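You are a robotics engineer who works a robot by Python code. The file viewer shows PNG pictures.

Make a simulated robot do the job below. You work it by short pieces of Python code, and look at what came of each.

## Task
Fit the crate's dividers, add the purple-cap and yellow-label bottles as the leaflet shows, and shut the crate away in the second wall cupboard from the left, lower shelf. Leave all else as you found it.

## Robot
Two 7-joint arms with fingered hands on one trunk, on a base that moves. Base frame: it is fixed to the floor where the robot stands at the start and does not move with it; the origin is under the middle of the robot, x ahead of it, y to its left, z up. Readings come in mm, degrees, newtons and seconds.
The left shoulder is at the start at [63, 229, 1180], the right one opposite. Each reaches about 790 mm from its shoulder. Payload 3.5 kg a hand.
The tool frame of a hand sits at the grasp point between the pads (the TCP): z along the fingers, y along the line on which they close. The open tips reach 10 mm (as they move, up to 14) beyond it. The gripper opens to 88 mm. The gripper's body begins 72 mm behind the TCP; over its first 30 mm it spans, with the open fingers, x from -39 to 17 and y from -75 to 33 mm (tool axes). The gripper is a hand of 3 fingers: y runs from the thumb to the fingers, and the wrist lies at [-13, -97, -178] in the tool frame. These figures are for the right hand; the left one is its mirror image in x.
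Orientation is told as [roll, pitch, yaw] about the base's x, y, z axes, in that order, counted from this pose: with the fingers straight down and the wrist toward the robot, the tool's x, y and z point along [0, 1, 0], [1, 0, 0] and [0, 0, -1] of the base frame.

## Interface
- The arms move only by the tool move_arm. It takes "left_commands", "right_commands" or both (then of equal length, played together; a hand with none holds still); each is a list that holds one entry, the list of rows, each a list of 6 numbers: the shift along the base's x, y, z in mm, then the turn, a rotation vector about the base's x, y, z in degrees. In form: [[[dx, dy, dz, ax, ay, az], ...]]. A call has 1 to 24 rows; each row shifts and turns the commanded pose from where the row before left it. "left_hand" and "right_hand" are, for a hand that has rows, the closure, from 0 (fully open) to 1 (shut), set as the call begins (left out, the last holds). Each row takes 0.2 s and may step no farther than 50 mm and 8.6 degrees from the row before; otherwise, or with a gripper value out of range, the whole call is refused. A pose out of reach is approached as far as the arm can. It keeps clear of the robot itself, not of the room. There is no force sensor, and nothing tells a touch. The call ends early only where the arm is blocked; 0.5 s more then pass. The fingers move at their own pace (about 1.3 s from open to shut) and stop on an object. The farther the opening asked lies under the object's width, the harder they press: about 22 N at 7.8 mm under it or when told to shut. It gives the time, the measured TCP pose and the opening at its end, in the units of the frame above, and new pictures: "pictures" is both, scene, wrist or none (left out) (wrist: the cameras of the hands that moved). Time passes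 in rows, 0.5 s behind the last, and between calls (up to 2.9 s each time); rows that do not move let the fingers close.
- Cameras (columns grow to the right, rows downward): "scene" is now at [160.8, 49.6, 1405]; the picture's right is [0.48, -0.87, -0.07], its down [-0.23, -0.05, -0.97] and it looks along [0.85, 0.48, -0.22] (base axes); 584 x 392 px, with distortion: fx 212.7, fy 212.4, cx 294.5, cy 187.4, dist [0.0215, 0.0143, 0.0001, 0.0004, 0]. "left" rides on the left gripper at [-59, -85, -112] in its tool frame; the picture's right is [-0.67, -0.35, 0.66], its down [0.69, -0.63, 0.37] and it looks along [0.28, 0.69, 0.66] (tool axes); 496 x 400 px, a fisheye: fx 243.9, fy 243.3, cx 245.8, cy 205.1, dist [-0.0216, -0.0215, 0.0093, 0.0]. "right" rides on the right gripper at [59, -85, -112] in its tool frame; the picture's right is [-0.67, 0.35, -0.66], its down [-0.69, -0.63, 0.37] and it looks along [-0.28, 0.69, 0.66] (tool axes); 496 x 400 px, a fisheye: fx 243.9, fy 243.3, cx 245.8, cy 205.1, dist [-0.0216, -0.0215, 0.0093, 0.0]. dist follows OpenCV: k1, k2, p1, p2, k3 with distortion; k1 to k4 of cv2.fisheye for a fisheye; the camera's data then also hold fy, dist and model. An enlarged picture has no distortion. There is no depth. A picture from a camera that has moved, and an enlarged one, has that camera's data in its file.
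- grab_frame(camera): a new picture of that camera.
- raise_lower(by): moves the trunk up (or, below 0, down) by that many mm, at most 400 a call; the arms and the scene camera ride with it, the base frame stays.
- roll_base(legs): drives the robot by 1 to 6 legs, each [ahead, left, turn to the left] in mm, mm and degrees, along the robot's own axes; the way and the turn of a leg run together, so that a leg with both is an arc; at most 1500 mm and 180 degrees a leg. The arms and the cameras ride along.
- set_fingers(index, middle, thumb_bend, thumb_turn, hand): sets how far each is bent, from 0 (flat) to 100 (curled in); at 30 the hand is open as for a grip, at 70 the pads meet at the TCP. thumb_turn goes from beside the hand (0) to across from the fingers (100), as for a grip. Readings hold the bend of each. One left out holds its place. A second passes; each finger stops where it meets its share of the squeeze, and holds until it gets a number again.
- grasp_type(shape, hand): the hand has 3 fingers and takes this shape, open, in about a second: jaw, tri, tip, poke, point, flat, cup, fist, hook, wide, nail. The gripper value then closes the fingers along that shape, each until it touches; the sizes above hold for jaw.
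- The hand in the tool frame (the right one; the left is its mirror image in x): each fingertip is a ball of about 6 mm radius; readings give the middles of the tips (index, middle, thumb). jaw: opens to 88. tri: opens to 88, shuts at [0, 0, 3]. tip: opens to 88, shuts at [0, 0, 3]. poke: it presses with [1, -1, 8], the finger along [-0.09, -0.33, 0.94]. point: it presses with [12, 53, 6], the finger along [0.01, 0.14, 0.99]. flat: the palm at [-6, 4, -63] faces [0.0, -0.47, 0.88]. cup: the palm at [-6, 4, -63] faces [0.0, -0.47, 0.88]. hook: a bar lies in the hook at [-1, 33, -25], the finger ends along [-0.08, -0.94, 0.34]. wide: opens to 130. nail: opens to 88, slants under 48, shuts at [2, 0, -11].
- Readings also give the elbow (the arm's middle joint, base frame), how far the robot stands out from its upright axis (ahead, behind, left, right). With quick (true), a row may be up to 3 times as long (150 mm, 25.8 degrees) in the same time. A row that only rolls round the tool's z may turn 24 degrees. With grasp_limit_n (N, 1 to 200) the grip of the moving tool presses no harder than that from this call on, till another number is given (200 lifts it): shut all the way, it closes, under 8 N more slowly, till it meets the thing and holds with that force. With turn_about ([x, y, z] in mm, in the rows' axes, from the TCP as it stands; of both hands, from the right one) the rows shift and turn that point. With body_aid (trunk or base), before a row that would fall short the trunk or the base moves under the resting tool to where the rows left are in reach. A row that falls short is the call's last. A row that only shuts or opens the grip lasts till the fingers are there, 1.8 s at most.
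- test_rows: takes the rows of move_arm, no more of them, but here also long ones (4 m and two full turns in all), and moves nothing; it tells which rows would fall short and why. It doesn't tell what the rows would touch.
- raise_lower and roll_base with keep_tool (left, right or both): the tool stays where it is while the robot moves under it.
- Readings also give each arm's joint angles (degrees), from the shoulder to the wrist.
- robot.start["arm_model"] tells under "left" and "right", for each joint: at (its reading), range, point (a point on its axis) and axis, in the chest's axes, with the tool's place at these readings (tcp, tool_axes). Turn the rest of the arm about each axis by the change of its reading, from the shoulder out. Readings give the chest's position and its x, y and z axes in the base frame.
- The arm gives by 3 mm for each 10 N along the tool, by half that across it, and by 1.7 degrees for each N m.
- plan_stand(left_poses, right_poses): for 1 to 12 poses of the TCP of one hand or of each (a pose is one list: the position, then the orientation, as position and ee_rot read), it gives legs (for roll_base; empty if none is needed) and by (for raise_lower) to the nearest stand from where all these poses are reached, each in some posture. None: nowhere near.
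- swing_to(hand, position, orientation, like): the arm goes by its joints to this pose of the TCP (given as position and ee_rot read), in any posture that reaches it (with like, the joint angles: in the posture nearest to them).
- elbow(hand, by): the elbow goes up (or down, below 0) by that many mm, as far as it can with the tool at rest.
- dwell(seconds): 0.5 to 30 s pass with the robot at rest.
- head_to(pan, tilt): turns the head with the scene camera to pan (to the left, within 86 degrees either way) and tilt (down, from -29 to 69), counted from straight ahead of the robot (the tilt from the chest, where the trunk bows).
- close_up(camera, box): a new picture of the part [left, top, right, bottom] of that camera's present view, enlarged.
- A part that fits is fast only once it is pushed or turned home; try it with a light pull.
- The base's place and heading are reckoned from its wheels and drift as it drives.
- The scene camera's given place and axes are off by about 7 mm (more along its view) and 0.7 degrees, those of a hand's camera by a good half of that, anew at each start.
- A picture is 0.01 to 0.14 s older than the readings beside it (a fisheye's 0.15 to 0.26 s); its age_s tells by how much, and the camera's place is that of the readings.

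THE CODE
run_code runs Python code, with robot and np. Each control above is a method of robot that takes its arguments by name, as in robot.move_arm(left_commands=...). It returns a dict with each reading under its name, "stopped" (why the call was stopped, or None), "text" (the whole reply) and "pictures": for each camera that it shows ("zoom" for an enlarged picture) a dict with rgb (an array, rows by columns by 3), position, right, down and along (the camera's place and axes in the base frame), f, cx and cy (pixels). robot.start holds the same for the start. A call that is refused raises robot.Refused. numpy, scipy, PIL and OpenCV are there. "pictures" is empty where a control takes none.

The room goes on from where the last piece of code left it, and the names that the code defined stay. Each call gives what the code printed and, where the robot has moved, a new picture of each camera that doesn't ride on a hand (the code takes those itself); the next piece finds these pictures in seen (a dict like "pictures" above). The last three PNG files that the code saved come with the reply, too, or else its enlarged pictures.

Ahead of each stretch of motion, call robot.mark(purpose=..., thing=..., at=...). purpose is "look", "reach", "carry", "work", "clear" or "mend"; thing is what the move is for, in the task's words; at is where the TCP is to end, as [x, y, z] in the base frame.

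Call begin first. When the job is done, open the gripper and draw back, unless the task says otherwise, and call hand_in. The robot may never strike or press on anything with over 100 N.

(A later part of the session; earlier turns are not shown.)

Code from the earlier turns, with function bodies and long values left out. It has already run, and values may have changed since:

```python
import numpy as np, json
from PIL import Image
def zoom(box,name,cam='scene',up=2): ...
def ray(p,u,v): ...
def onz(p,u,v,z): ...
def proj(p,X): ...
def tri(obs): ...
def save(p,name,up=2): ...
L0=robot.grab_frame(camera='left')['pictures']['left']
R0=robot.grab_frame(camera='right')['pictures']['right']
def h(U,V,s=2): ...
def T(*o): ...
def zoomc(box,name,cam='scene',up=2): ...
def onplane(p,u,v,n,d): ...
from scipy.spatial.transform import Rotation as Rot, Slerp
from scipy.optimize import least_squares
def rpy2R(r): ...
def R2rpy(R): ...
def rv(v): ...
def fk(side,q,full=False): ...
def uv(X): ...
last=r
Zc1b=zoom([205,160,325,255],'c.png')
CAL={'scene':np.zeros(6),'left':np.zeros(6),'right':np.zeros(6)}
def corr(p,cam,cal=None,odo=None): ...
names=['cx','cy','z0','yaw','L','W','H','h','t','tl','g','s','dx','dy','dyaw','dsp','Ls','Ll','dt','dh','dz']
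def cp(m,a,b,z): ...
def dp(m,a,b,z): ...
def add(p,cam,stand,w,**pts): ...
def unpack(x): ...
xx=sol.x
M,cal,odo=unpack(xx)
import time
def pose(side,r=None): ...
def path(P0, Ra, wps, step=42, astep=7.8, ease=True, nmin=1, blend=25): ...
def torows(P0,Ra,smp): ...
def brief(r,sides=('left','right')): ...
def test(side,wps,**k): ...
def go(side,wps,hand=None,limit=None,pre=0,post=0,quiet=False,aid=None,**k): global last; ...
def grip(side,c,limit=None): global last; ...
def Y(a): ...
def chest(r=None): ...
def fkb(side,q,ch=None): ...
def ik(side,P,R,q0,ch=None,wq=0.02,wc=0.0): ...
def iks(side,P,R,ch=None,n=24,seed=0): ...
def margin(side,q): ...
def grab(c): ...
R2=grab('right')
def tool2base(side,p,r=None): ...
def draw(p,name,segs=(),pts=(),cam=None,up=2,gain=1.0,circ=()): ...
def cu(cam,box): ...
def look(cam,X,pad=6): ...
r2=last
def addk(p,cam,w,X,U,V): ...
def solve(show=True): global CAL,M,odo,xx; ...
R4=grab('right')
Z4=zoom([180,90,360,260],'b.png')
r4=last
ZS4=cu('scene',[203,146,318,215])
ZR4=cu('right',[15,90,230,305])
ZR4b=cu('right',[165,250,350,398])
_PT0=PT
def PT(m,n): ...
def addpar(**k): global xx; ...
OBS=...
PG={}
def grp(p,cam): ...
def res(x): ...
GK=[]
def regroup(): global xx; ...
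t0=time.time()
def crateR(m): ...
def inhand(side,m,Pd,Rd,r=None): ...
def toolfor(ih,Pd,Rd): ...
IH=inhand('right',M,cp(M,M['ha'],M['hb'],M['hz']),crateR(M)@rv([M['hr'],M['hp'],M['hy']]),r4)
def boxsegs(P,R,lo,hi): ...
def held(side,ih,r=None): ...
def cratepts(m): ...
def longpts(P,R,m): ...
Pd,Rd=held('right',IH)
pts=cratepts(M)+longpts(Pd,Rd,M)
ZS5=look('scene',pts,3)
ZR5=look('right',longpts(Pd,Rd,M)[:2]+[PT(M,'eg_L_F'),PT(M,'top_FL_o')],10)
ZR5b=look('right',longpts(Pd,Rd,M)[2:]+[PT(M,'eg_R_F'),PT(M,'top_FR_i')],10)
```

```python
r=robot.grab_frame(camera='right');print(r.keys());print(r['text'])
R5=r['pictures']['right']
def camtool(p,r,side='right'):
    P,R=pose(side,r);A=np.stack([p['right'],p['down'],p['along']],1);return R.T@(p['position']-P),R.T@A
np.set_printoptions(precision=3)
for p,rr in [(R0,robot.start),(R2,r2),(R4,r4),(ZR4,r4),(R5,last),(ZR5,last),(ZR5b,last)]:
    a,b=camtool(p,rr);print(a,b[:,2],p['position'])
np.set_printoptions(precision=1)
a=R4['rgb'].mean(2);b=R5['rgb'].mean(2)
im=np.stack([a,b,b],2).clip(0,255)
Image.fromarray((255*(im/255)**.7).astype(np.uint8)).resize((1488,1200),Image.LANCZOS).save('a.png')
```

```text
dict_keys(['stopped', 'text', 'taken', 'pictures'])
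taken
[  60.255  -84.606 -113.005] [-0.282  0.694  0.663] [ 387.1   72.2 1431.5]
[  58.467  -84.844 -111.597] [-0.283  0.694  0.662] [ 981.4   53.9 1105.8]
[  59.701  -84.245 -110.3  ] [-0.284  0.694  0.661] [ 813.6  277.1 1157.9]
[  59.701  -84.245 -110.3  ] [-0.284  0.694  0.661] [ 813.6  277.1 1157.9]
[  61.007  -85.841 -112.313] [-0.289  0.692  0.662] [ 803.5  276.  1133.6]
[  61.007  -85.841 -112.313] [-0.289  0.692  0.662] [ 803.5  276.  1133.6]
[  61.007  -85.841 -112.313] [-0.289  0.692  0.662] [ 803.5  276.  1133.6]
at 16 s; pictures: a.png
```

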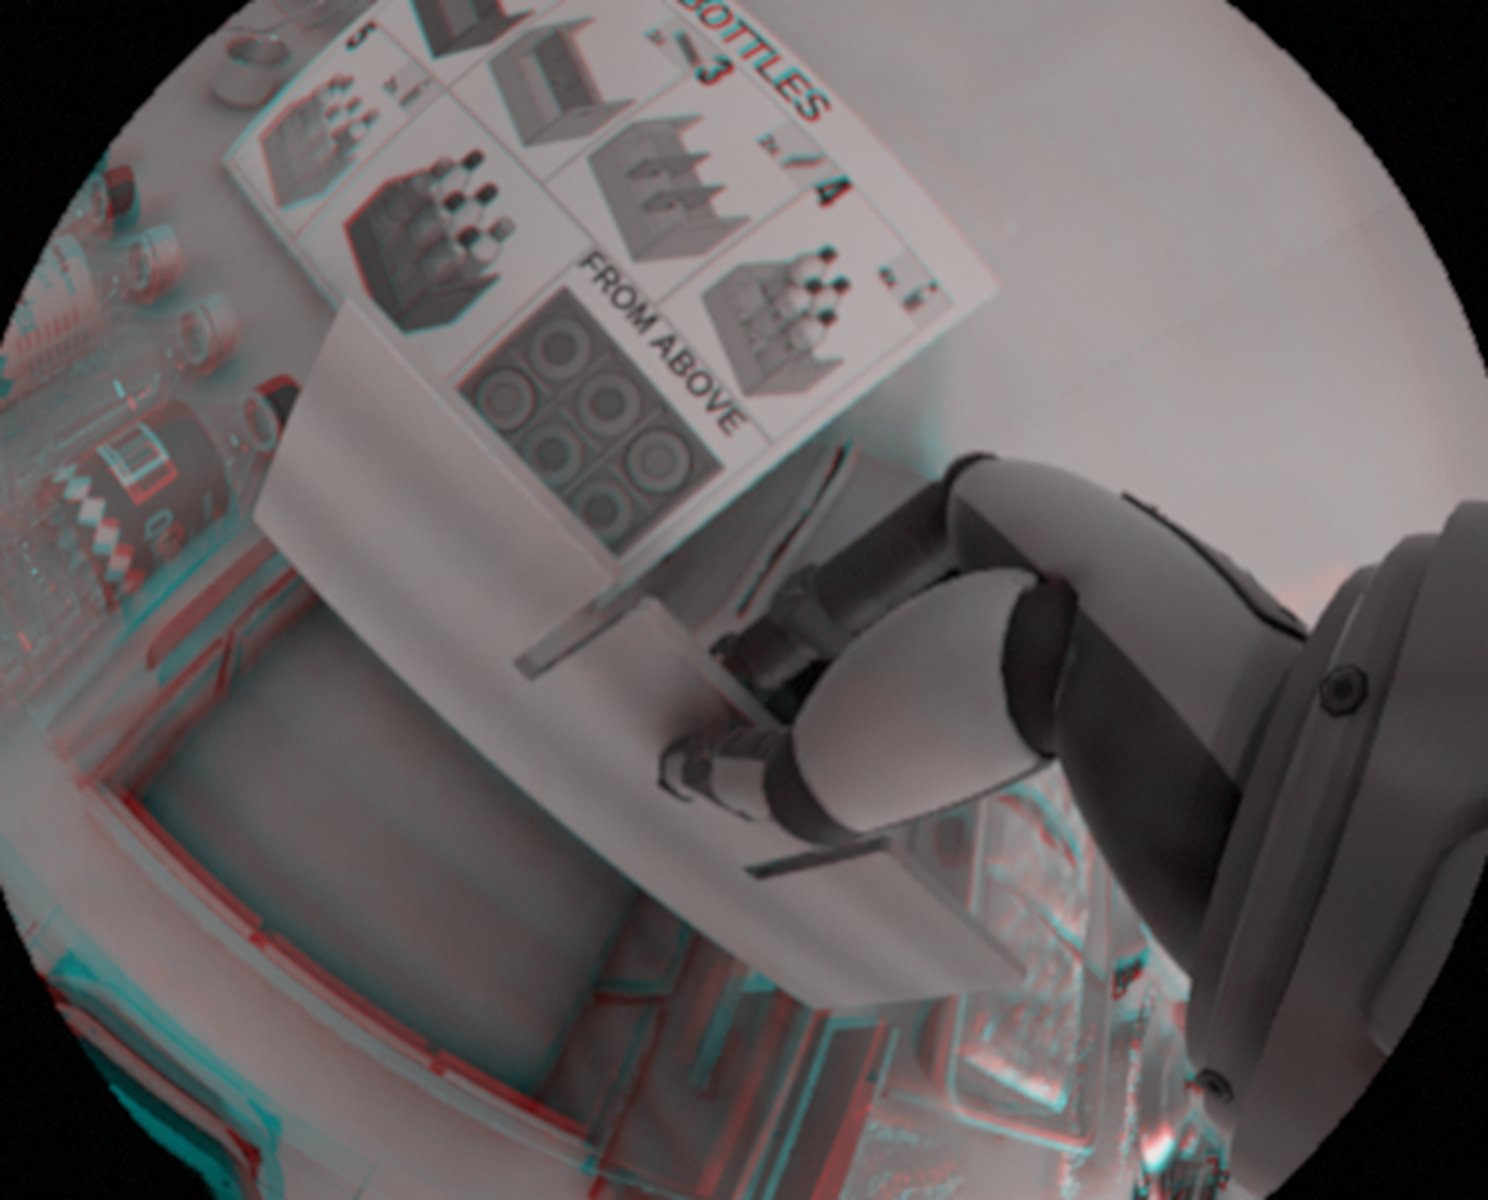

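```python
def repose(z,p):
    q=dict(z);q.update({k:p[k] for k in('position','right','down','along')});return q
def mk(p,cam,w,**pts): return [(p,cam,w,n,h(U,V)) for n,(U,V) in pts.items()]
HK=['ha','hb','hz','hr','hp','hy']
def quick(obs,free,m0,prior={},sig=(.7,.7,.7,.1,.1,.1)):
    keys=[];gi=[]
    for p,cam,*_ in obs:
        k=(cam,)+tuple(np.round(p['position'],1))
        if k not in keys: keys.append(k)
        gi.append(keys.index(k))
    def f(x):
        m=dict(m0);m.update(zip(free,x));out=[];cache={};n0=len(free)
        for (p,cam,w,n,px),j in zip(obs,gi):
            if id(p) not in cache: cache[id(p)]=corr(p,cam,{cam:CAL[cam]+x[n0+6*j:n0+6*j+6]})
            out+=list(w*(proj(cache[id(p)],PT(m,n))[0]-px)/0.8)
        out+=list((x[n0:].reshape(-1,6)/np.array(sig)).ravel())
        out+=[(m[k]-m0[k])/s_ for k,s_ in prior.items()]
        return np.array(out)
    s=least_squares(f,np.r_[[m0[k] for k in free],np.zeros(6*len(keys))],loss='soft_l1')
    sd=np.sqrt(np.diag(np.linalg.inv(s.jac.T@s.jac)))
    m=dict(m0);m.update(zip(free,s.x))
    print({k:(round(float(m[k]),2),round(float(e),2)) for k,e in zip(free,sd)})
    rr=s.fun[:2*len(obs)].reshape(-1,2);print('rms',np.sqrt((rr**2).mean()).round(2),[(o[1],o[3],e.round(1).tolist()) for o,e in zip(obs,rr) if np.hypot(*e)>2.2])
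    return m
def heldobs(Rn):
    return mk(repose(ZR4,Rn),'right',1,h_TL=(649,234),h_BL=(564,445),h_sL_L=(846,579),h_sL_R=(861,595))+mk(repose(ZR4b,Rn),'right',1,h_TR=(841,416),h_BR=(528,429),h_sR_L=(429,210),h_sR_R=(446,227))
o5=heldobs(R5)+mk(ZS5,'scene',1,h_TR=(1062,33),h_BL=(118,360),h_BR=(1036,271),h_sL_L=(396,219),h_sL_R=(425,217),h_sR_L=(722,190),h_sR_R=(748,188),top_FL_o=(52,661),top_FL_i=(87,657),top_FR_i=(1107,529),top_FR_o=(1137,524),gr_FL_L=(474,749),gr_FL_R=(499,747),gr_FR_L=(769,711),gr_FR_R=(793,708),eg_L_B=(203,540),eg_L_F=(200,557),eg_R_B=(1000,443),eg_R_F=(1005,461))
o5+=mk(ZR5,'right',1,top_FL_o=(222,959),eg_L_F=(523,896),eg_L_B=(533,890))+mk(ZR5b,'right',.6,eg_R_B=(109,184),eg_R_F=(97,210),top_FR_i=(216,803),top_FR_o=(249,818))
m5=quick(o5,HK+['cx','cy','z0','yaw'],dict(M,hz=145,hp=0),prior=dict(cx=1,cy=1,z0=1,yaw=.2))
```

```text
{'ha': (-1.04, 0.33), 'hb': (0.02, 0.23), 'hz': (146.16, 0.42), 'hr': (0.35, 0.18), 'hp': (0.37, 0.33), 'hy': (-0.23, 0.17), 'cx': (908.42, 0.56), 'cy': (240.17, 0.6), 'z0': (819.22, 0.62), 'yaw': (14.7, 0.1)}
rms 1.06 [('scene', 'h_BL', [-3.5, 0.6]), ('scene', 'eg_L_F', [2.4, 0.6]), ('right', 'top_FL_o', [-2.5, -1.3]), ('right', 'eg_L_B', [-0.1, -2.2]), ('right', 'top_FR_i', [2.6, -1.9]), ('right', 'top_FR_o', [3.2, -0.2])]
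at 16 s; pictures: none, as the robot has not moved
```

```python
def mheld(m): return cp(m,m['ha'],m['hb'],m['hz']),crateR(m)@rv([m['hr'],m['hp'],m['hy']])
def relwp(side,now,tgt):
    P,R=pose(side);D=tgt[1]@now[1].T
    return tgt[0]+D@(P-now[0]),D@R
now=mheld(m5)
go('right',[relwp('right',now,(cp(m5,0,0,136),crateR(m5))),relwp('right',now,(cp(m5,0,0,70),crateR(m5)))],step=14,blend=3)
R6=grab('right')
m6=dict(m5,ha=0,hb=0,hz=70,hr=0,hp=0,hy=0)
pts=cratepts(m6)+longpts(*mheld(m6),m6)
ZS6=look('scene',pts,3);draw(ZS6,'a.png',cam='scene',gain=1.5)
ZR6=look('right',[PT(m6,'eg_L_F')],26);draw(ZR6,'b.png',cam='right',gain=1.5)
ZR6b=look('right',[PT(m6,'eg_R_F')],26);draw(ZR6b,'c.png',cam='right',gain=1.7)
```

```text
t 18.1 stopped: None
  right [910.4, 240.8, 953.2] [-1.5, -4.2, 15.3] gap 0.1 q [110.1, 36.3, -98.5, 108.5, -149.2, 86.3, -99.3] elb [844.4, -56.0, 1241.0]
  chest [434.6, 117.4, 1148.7] base [419.3, 117.3, 14.6]
at 18 s; pictures: scene, a.png, b.png, c.png
```

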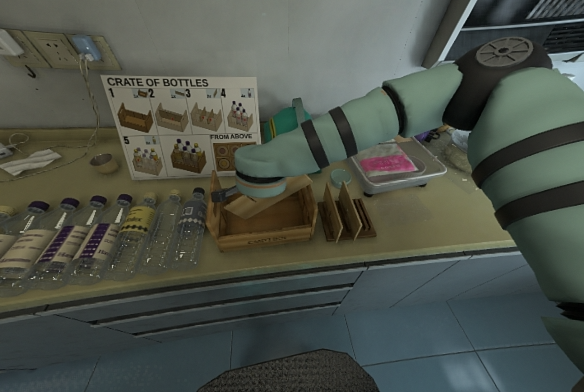

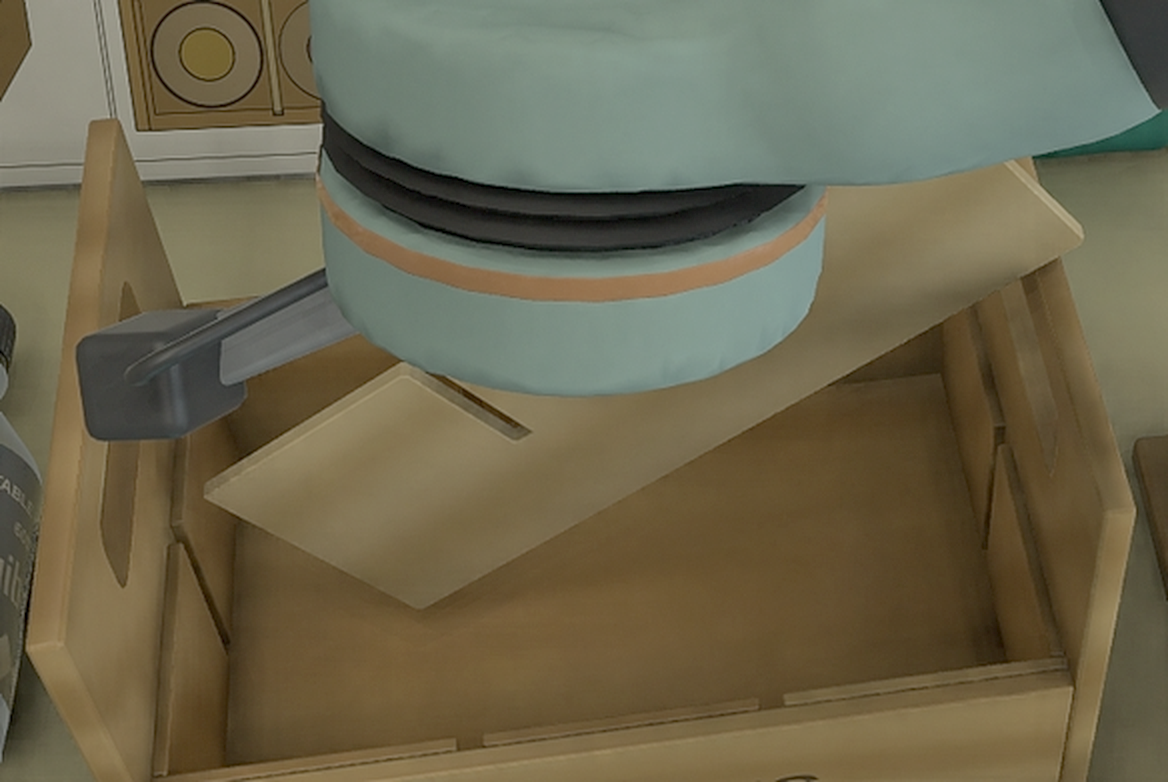

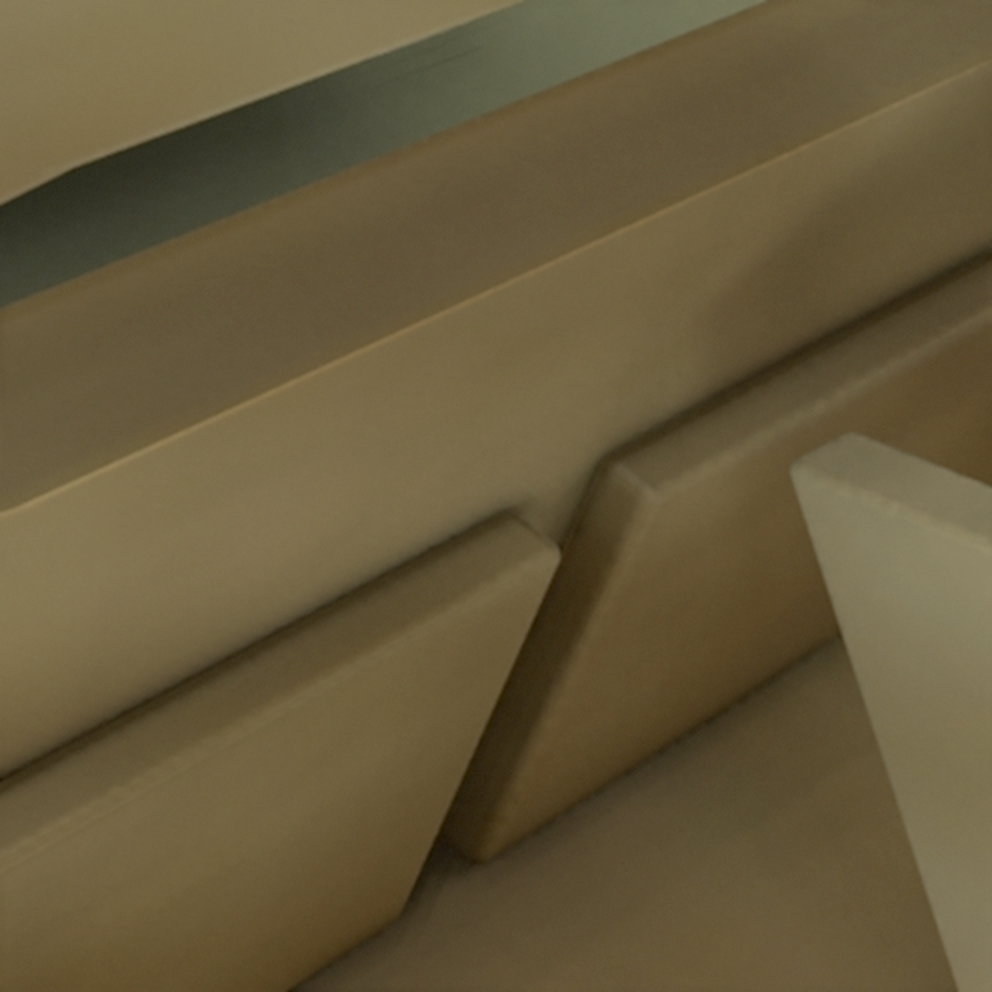

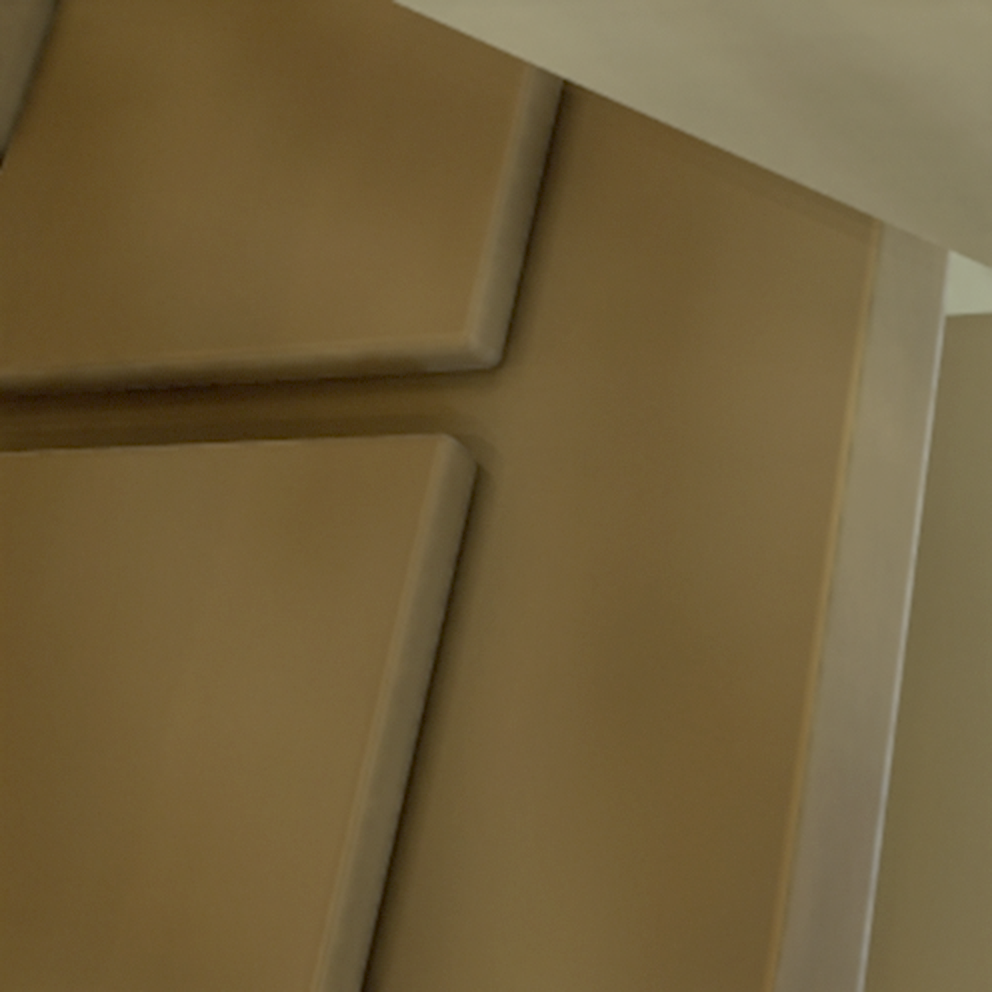

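```python
print(last['right_fingertips'])
draw(R6,'a.png',gain=1.5)
draw(ZS6,'b.png',cam='scene',pts=cratepts(m6),gain=1.5)
ZR6c=cu('right',[120,215,290,330]);draw(ZR6c,'c.png',gain=1.5)
```

```text
[[4.5, 5.1, 4.8], [-9.8, 4.1, 2.9], [1.0, -7.5, 2.9]]
at 18 s; pictures: a.png, b.png, c.png
```

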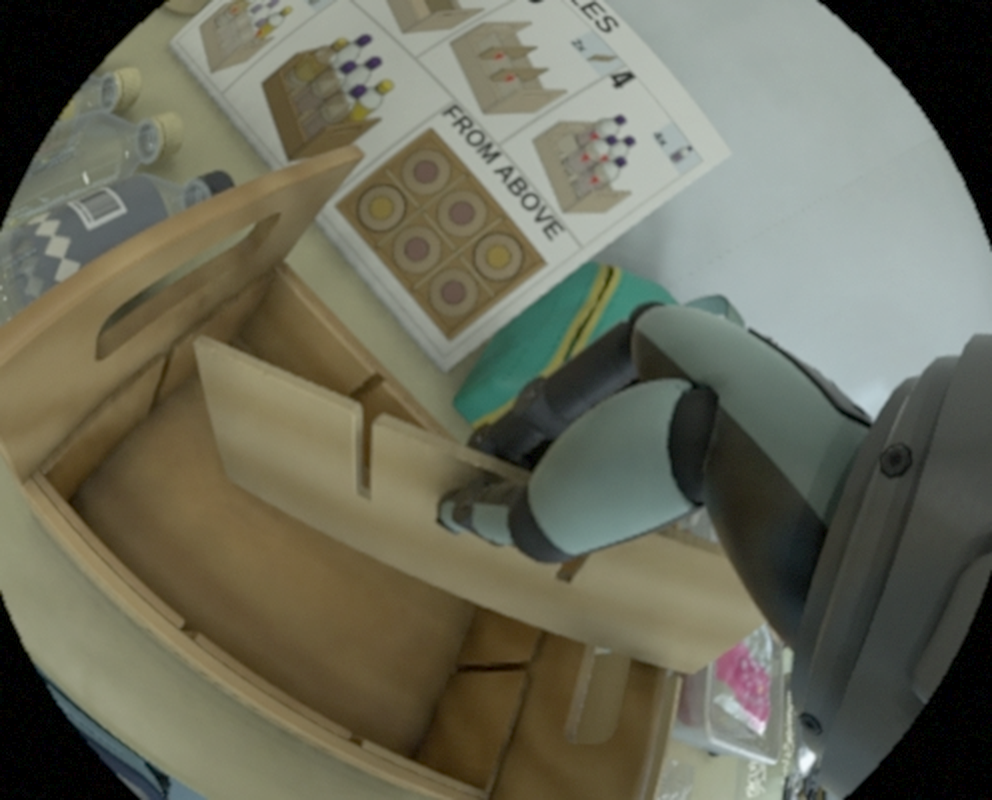

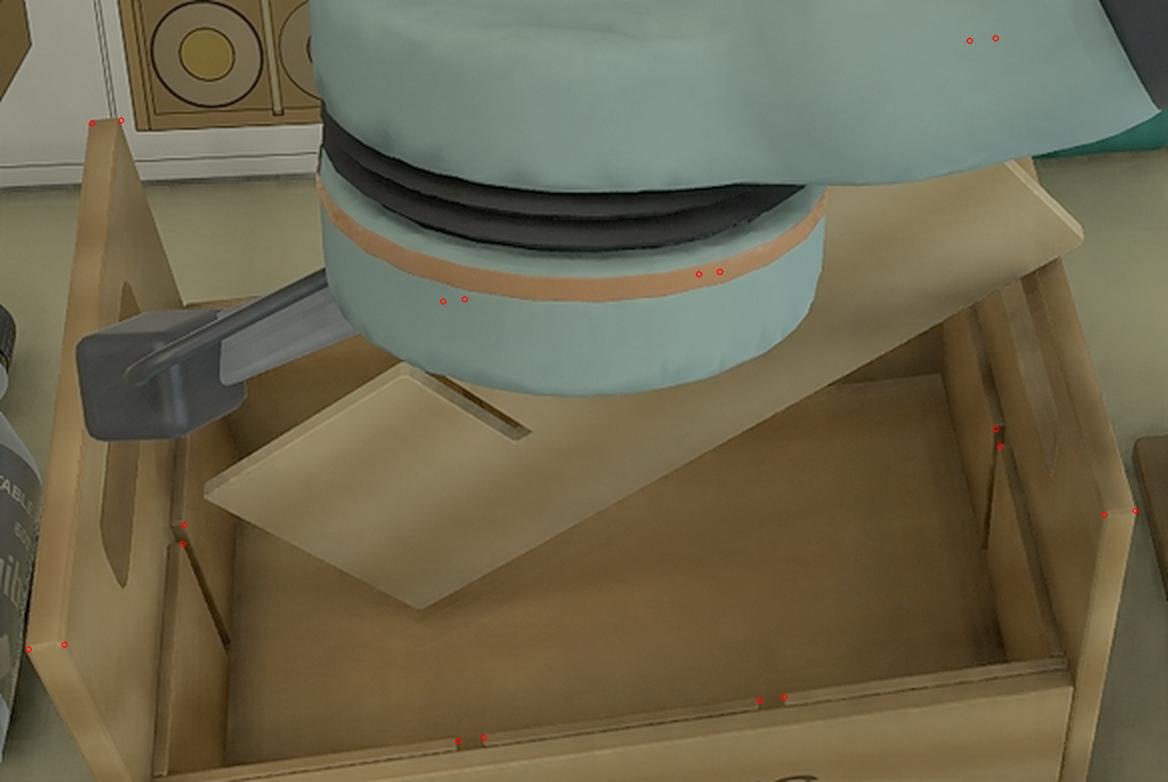

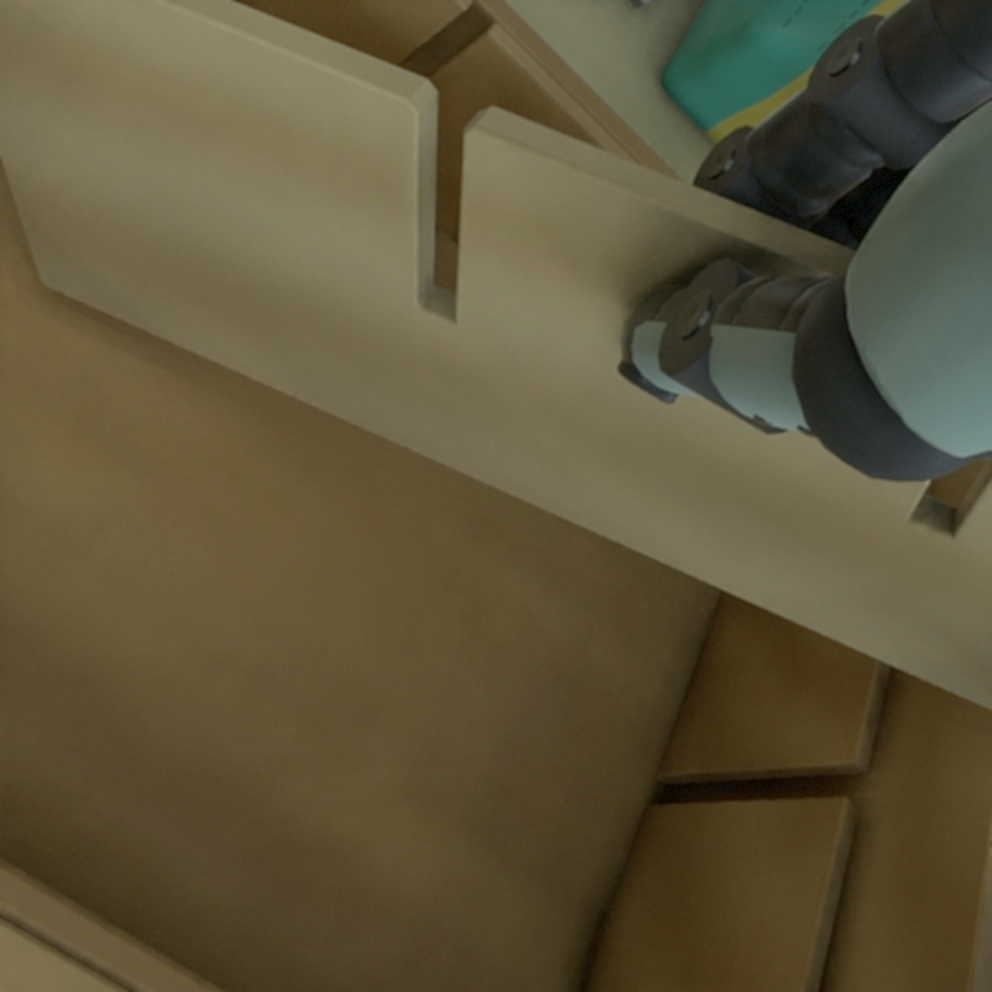

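```python
o6=mk(ZS6,'scene',1,h_TL=(204,493),h_BL=(421,610),h_BR=(1084,241),h_sL_L=(518,441),h_sL_R=(531,433),top_FL_o=(28,650),top_FL_i=(63,646),top_FR_i=(1103,514),top_FR_o=(1134,510),gr_FL_L=(456,738),gr_FL_R=(483,736),gr_FR_L=(758,699),gr_FR_R=(783,696),eg_L_B=(182,525),eg_L_F=(178,542),eg_R_B=(995,427),eg_R_F=(999,446))
o6+=mk(ZR6,'right',.2,h_TL=(791,472),eg_L_F=(561,553),eg_L_B=(650,492))+mk(ZR6b,'right',.2,eg_R_B=(474,340),eg_R_F=(444,434))+mk(ZR6c,'right',.7,h_BL=(43,285),h_sL_L=(418,305),h_sL_R=(456,323),h_sR_L=(910,520),h_sR_R=(953,536))+mk(R6,'right',1,h_BR=(697,674),top_BL_i=(363,157),gr_FL_L=(187,622),gr_FL_R=(199,632),gr_FR_L=(353,735),gr_FR_R=(364,741))
m6=quick(o6,HK+['cx','cy','z0','yaw','Li','Ll'],dict(m5,hz=80,hb=-30,hr=-33),prior=dict(cx=1,cy=1,z0=1,yaw=.2,Ll=.7))
def toolcam(p,side='right'):
    sx=1 if side=='right' else -1
    Ac=ACAM[side];A=np.stack([p['right'],p['down'],p['along']],1);R=A@Ac.T
    U_,_,Vt=np.linalg.svd(R);R=U_@Vt
    return p['position']-R@np.array([59.3*sx,-84.8,-112.]),R
ACAM={'right':np.mean([camtool(p,rr)[1] for p,rr in [(R0,robot.start),(R2,r2),(R4,r4)]],0),'left':camtool(L0,robot.start,'left')[1]}
P,R=toolcam(R6);Pd,Rd=mheld(m6);print('tcp in crate',(P-cp(m6,0,0,0))@crateR(m6),'tcp in divider',(P-Pd)@Rd)
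P,R=toolcam(R5);Pd,Rd=mheld(m5);print('before',(P-cp(m5,0,0,0))@crateR(m5),(P-Pd)@Rd)
q=corr(ZR6,'right');zt=m6['z0']+m6['h']
for px in[(561,553),(505,512),(650,492),(610,458)]: print((onz(q,*h(*px),zt)-cp(m6,0,0,0))@crateR(m6))
q=corr(ZR6b,'right')
for px in[(474,340),(503,366),(444,434),(477,464)]: print((onz(q,*h(*px),zt)-cp(m6,0,0,0))@crateR(m6))
```

```text
{'ha': (-1.43, 0.56), 'hb': (-34.71, 0.26), 'hz': (83.62, 0.62), 'hr': (-36.37, 0.36), 'hp': (0.72, 0.51), 'hy': (-2.3, 0.32), 'cx': (908.47, 0.59), 'cy': (240.49, 0.58), 'z0': (818.37, 0.68), 'yaw': (14.74, 0.09), 'Li': (218.25, 0.54), 'Ll': (223.96, 0.58)}
rms 1.09 [('scene', 'h_BL', [-2.7, -0.4]), ('scene', 'h_sL_L', [-2.5, -0.7]), ('scene', 'eg_L_F', [2.5, 1.3]), ('right', 'eg_L_F', [-0.2, -2.4]), ('right', 'h_BL', [1.3, 2.3]), ('right', 'top_BL_i', [3.3, -2.5])]
tcp in crate [  1.1   0.3 132.9] tcp in divider [ 1.1 -0.9 60.5]
before [  0.1   0.6 209.4] [ 0.7  1.  63.3]
[ -4.2 108.1  65.1]
[ -4.4 111.7  65.1]
[  2.7 108.7  65.1]
[  2.7 111.6  65.1]
[   2.9 -108.    65.1]
[   2.8 -111.3   65.1]
[  -3.9 -107.3   65.1]
[  -4.  -111.    65.1]
at 18 s; pictures: none, as the robot has not moved
```

```python
def crateboxes(m):
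    L,W,H,hh=m['L'],m['W'],m['H'],m['h']
    return {'endL':([-W/2,112.3,0],[W/2,L/2,H]),'endR':([-W/2,-L/2,0],[W/2,-112.3,H]),'back':([72.3,-113,0],[W/2,113,hh]),'front':([-W/2,-113,0],[-72.3,113,hh]),
     'linL':([-73,108.6,0],[73,113,hh]),'linR':([-73,-113,0],[73,-108.6,hh]),'floor':([-W/2,-L/2,0],[W/2,L/2,7])}
def sdbox(X,lo,hi):
    d=np.maximum(np.array(lo)-X,X-np.array(hi));return np.linalg.norm(np.maximum(d,0),axis=1)+np.minimum(d.max(1),0)
def plate(L,H,t=5):
    return np.array([[a,b,z] for a in(-t/2,t/2) for b in np.linspace(-L/2,L/2,57) for z in np.linspace(0,H,12)])
def clear(m,Pd,Rd,pts):
    X=(Pd+pts@Rd.T-cp(m,0,0,0))@crateR(m)
    d={k:sdbox(X,*b).min() for k,b in crateboxes(m).items()};k=min(d,key=d.get);return k,round(float(d[k]),1)
Pt,Rt=toolcam(R6);Pd,Rd=mheld(m6);IH6=(Rt.T@(Pd-Pt),Rt.T@Rd)
e=np.array([np.sin(np.radians(50)),np.cos(np.radians(50)),0])
def tcpat(al,z,psi=-50): return cp(m6,*(e*al+[0,0,z])),rv([0,0,psi+2.3])@Rt
def arc(th,s): 
    c,s_=np.cos(np.radians(th)),np.sin(np.radians(th));return tcpat(107.3-s*c+60.5*s_,65.1+s*s_+60.5*c)
w1=[(Pt+[0,0,55],Rt),tcpat(10,205,-28),tcpat(62,196),arc(36.4,96)]
w2=[arc(th,96+(36.4-th)/36.4*10) for th in(30,24,18,12,6,0)]
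PL=plate(224,77)
for P,R in path(Pt,Rt,w1,step=25,astep=7,blend=10): print(((P-cp(m6,0,0,0))@crateR(m6)),clear(m6,P+R@IH6[0],R@IH6[1],PL))
for P,R in w2: print((P-cp(m6,0,0,0))@crateR(m6))
def rel(side,now,wps):
    P,R=pose(side);D=R@now[1].T
    return [(w[0]+P-now[0],w[1]@now[1].T@R) for w in wps]
test('right',rel('right',(Pt,Rt),w1+w2),step=25,astep=7,blend=8)
```

```text
[  1.1   0.3 144.3] ('endR', 10.5)
[  1.1   0.3 167.1] ('endL', 11.2)
[  1.4   0.6 186.6] ('endL', 10.9)
[  2.9   2.  192.5] ('endL', 10.3)
[  4.5   3.5 196.8] ('endL', 11.5)
[  6.1   5.  201. ] ('endL', 15.0)
[  9.4   7.9 204.2] ('endL', 18.1)
[ 20.   16.8 202.2] ('endL', 14.3)
[ 31.5  26.5 199.6] ('endL', 16.2)
[ 43.   36.1 196.8] ('back', 16.0)
[ 49.2  41.3 182. ] ('back', 7.0)
[ 50.5  42.4 170.8] ('back', 0.0)
[ 40.5  34.  166.4]
[ 31.5  26.4 160.8]
[ 22.9  19.2 153.9]
[ 14.9  12.5 145.6]
[  7.5   6.3 136.2]
[  1.    0.8 125.6]
15 rows: every row is in reach
right fingertips at the last pose, as now bent (base frame): [[915.0, 244.0, 941.0], [907.0, 231.0, 943.0], [903.0, 247.0, 941.0]]
at 18 s; pictures: scene
```

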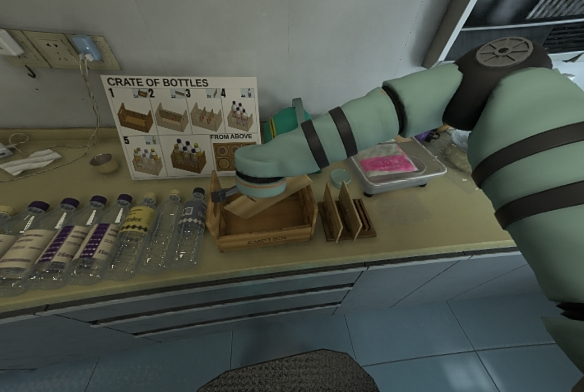

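```python
robot.mark(purpose='mend',thing='long divider',at=list(w2[-1][0]))
def gos(side,smp,hand=None,limit=None,quiet=False,post=0):
    global last
    P,R=pose(side);rows=torows(P,R,smp)+[[0]*6]*post
    while rows:
        a={side+'_commands':[rows[:24]]};rows=rows[24:]
        if hand is not None: a[side+'_hand']=hand
        if limit is not None: a['grasp_limit_n']=limit
        last=robot.move_arm(**a)
        if last['stopped']: break
    if not quiet: brief(last,(side,))
smp=path(Pt,Rt,w1,step=25,astep=7,blend=10)+w2
gos('right',rel('right',(Pt,Rt),smp))
R7=grab('right');draw(R7,'a.png',gain=1.5)
ZS7=look('scene',cratepts(m6),6);draw(ZS7,'b.png',cam='scene',pts=cratepts(m6),gain=1.5)
```

```text
t 22.1 stopped: None
  right [908.4, 245.1, 948.4] [-0.9, -4.5, -32.2] gap 0.1 q [115.0, 19.4, -102.2, 87.0, -137.0, 113.4, -81.0] elb [815.6, 33.3, 1242.4]
  chest [434.4, 118.8, 1147.8] base [419.4, 117.3, 14.6]
at 22 s; pictures: scene, a.png, b.png
```

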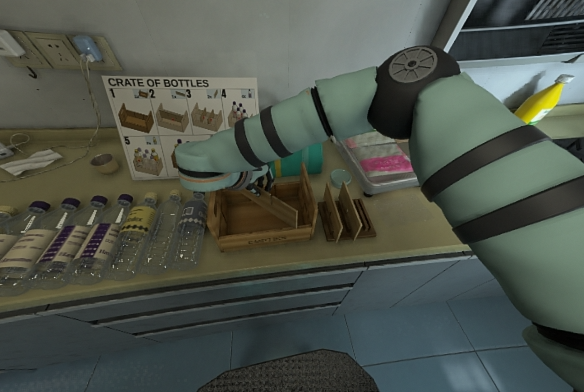

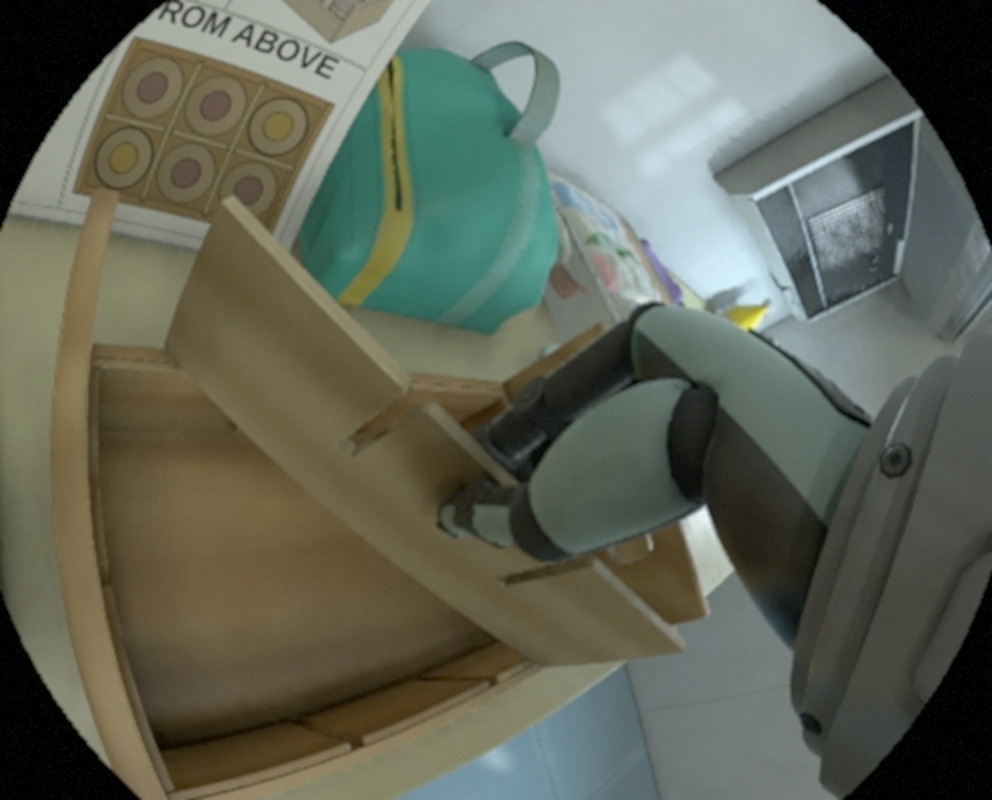

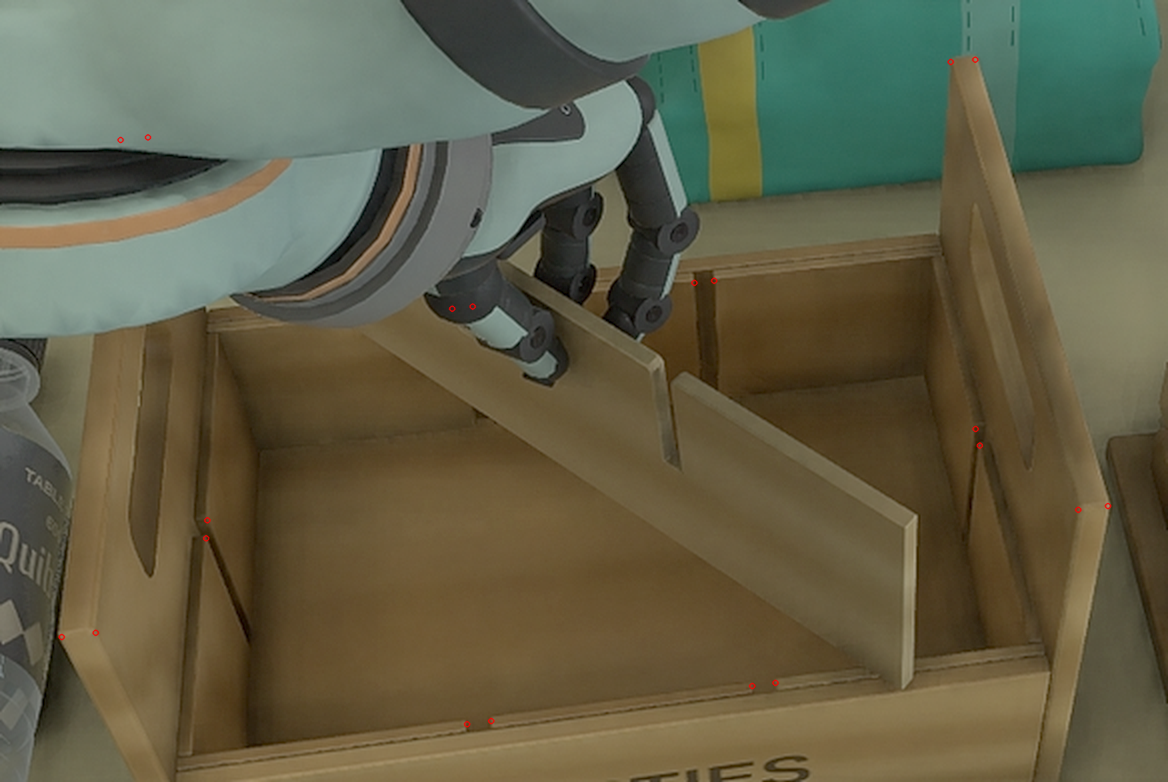

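```python
ZR7=cu('right',[75,90,225,240]);draw(ZR7,'a.png',gain=1.5)
ZR7b=cu('right',[140,255,360,398]);draw(ZR7b,'b.png',gain=1.5)
```

```text
at 22 s; pictures: a.png, b.png
```

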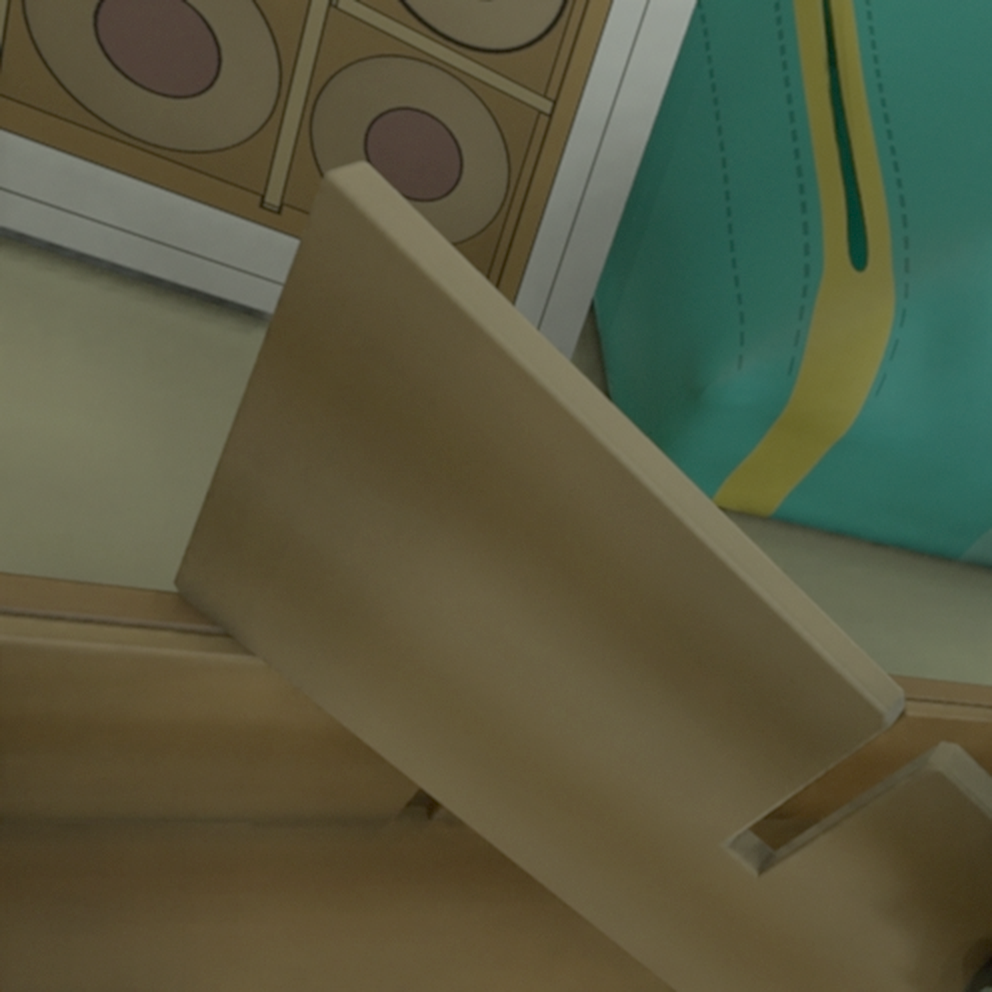

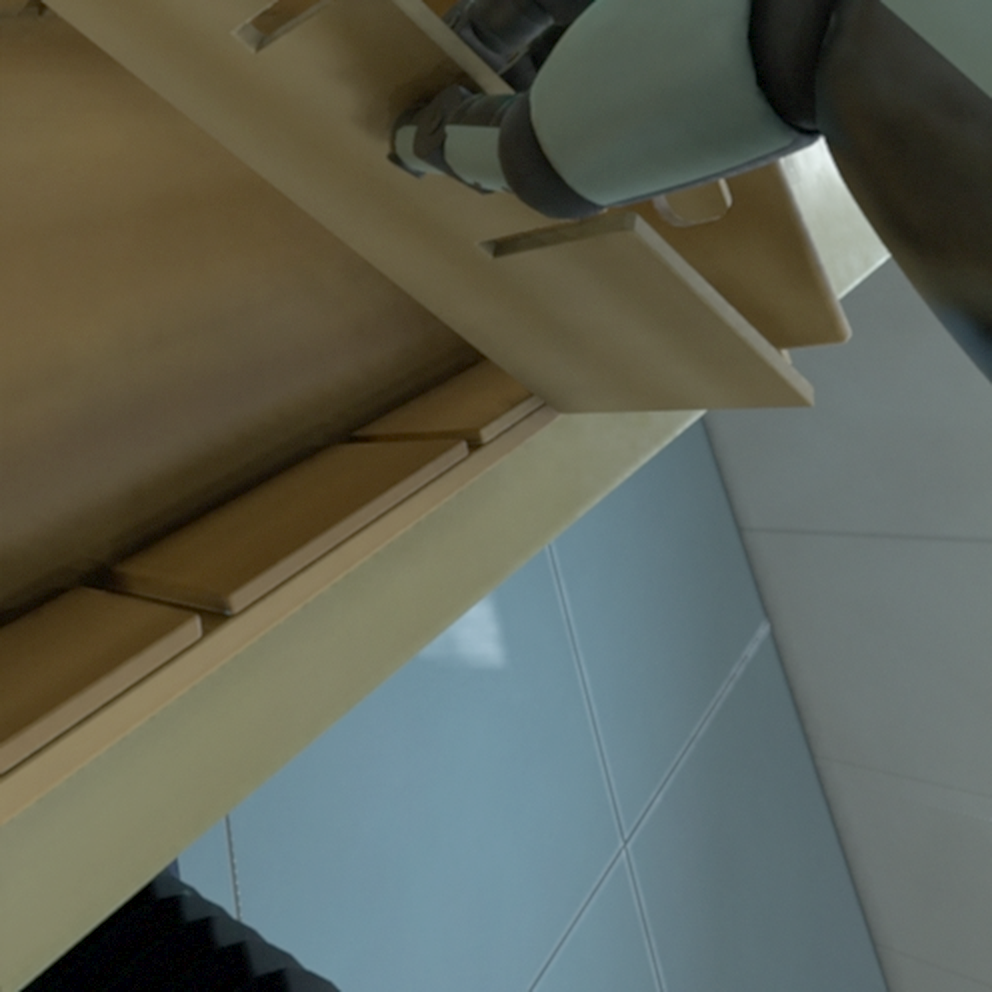

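```python
def heldobs(Rn):
    return mk(repose(ZR7,Rn),'right',.6,h_TL=(325,173),h_BL=(172,587),h_sL_L=(722,845),h_sL_R=(760,875))+mk(repose(ZR7b,Rn),'right',1,h_TR=(813,405),h_BR=(560,413),h_sR_L=(479,244),h_sR_R=(493,258))
o7=heldobs(R7)+mk(ZR7b,'right',1,gr_FL_L=(197,614),gr_FL_R=(229,597),gr_FR_L=(465,439),gr_FR_R=(480,428),top_FR_i=(846,342))
o7+=mk(ZS7,'scene',1,h_TR=(905,530),h_BR=(901,690),h_sR_R=(680,471),top_FL_o=(62,634),top_FL_i=(97,630),top_FR_i=(1080,508),top_FR_o=(1110,504),top_BR_i=(951,58),top_BR_o=(976,56),gr_FL_L=(466,721),gr_FL_R=(491,719),eg_L_B=(206,521),eg_L_F=(202,538),eg_R_B=(977,426),eg_R_F=(981,444))
m7=quick(o7,HK+['cx','cy','z0','yaw'],dict(m6,hz=66,hb=0,hr=0,hy=-50),prior=dict(cx=1,cy=1,z0=1,yaw=.2))
P,R=toolcam(R7);Pd,Rd=mheld(m7);print('tcp in crate',(P-cp(m7,0,0,0))@crateR(m7),'tcp in divider',(P-Pd)@Rd)
now=mheld(m7)
robot.mark(purpose='carry',thing='long divider',at=list(cp(m7,0,0,70)))
go('right',[relwp('right',now,(cp(m7,0,0,70.5),crateR(m7)@rv([0,0,a]))) for a in(-47,-12)],step=10,astep=7.5,blend=2)
R8=grab('right')
ZS8=look('scene',cratepts(m7),6);draw(ZS8,'a.png',gain=1.5)
m8=dict(m7,ha=0,hb=0,hz=70.5,hr=0,hp=0,hy=-12)
ZR8=look('right',[PT(m8,'eg_L_F'),PT(m8,'h_BL')],16);draw(ZR8,'b.png',cam='right',gain=1.5)
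ZR8b=look('right',[PT(m8,'eg_R_B'),PT(m8,'h_BR')],16);draw(ZR8b,'c.png',cam='right',gain=1.7)
```

```text
{'ha': (2.01, 0.28), 'hb': (3.6, 0.32), 'hz': (66.21, 0.44), 'hr': (-0.38, 0.2), 'hp': (-1.45, 0.38), 'hy': (-46.21, 0.19), 'cx': (907.73, 0.62), 'cy': (240.62, 0.59), 'z0': (818.99, 0.62), 'yaw': (14.82, 0.11)}
rms 0.88 [('right', 'gr_FL_R', [-0.1, -2.2]), ('scene', 'h_TR', [1.7, -2.6]), ('scene', 'eg_L_F', [2.1, -0.9])]
tcp in crate [  2.1   4.2 128.4] tcp in divider [ 1.2  0.7 62.2]
t 23.8 stopped: None
  right [908.9, 236.7, 949.5] [-1.9, -3.0, 1.9] gap 0.1 q [112.6, 31.8, -100.6, 104.2, -144.9, 93.7, -92.6] elb [835.1, -32.3, 1245.8]
  chest [435.0, 118.3, 1149.2] base [419.3, 117.3, 14.6]
at 24 s; pictures: scene, a.png, b.png, c.png
```

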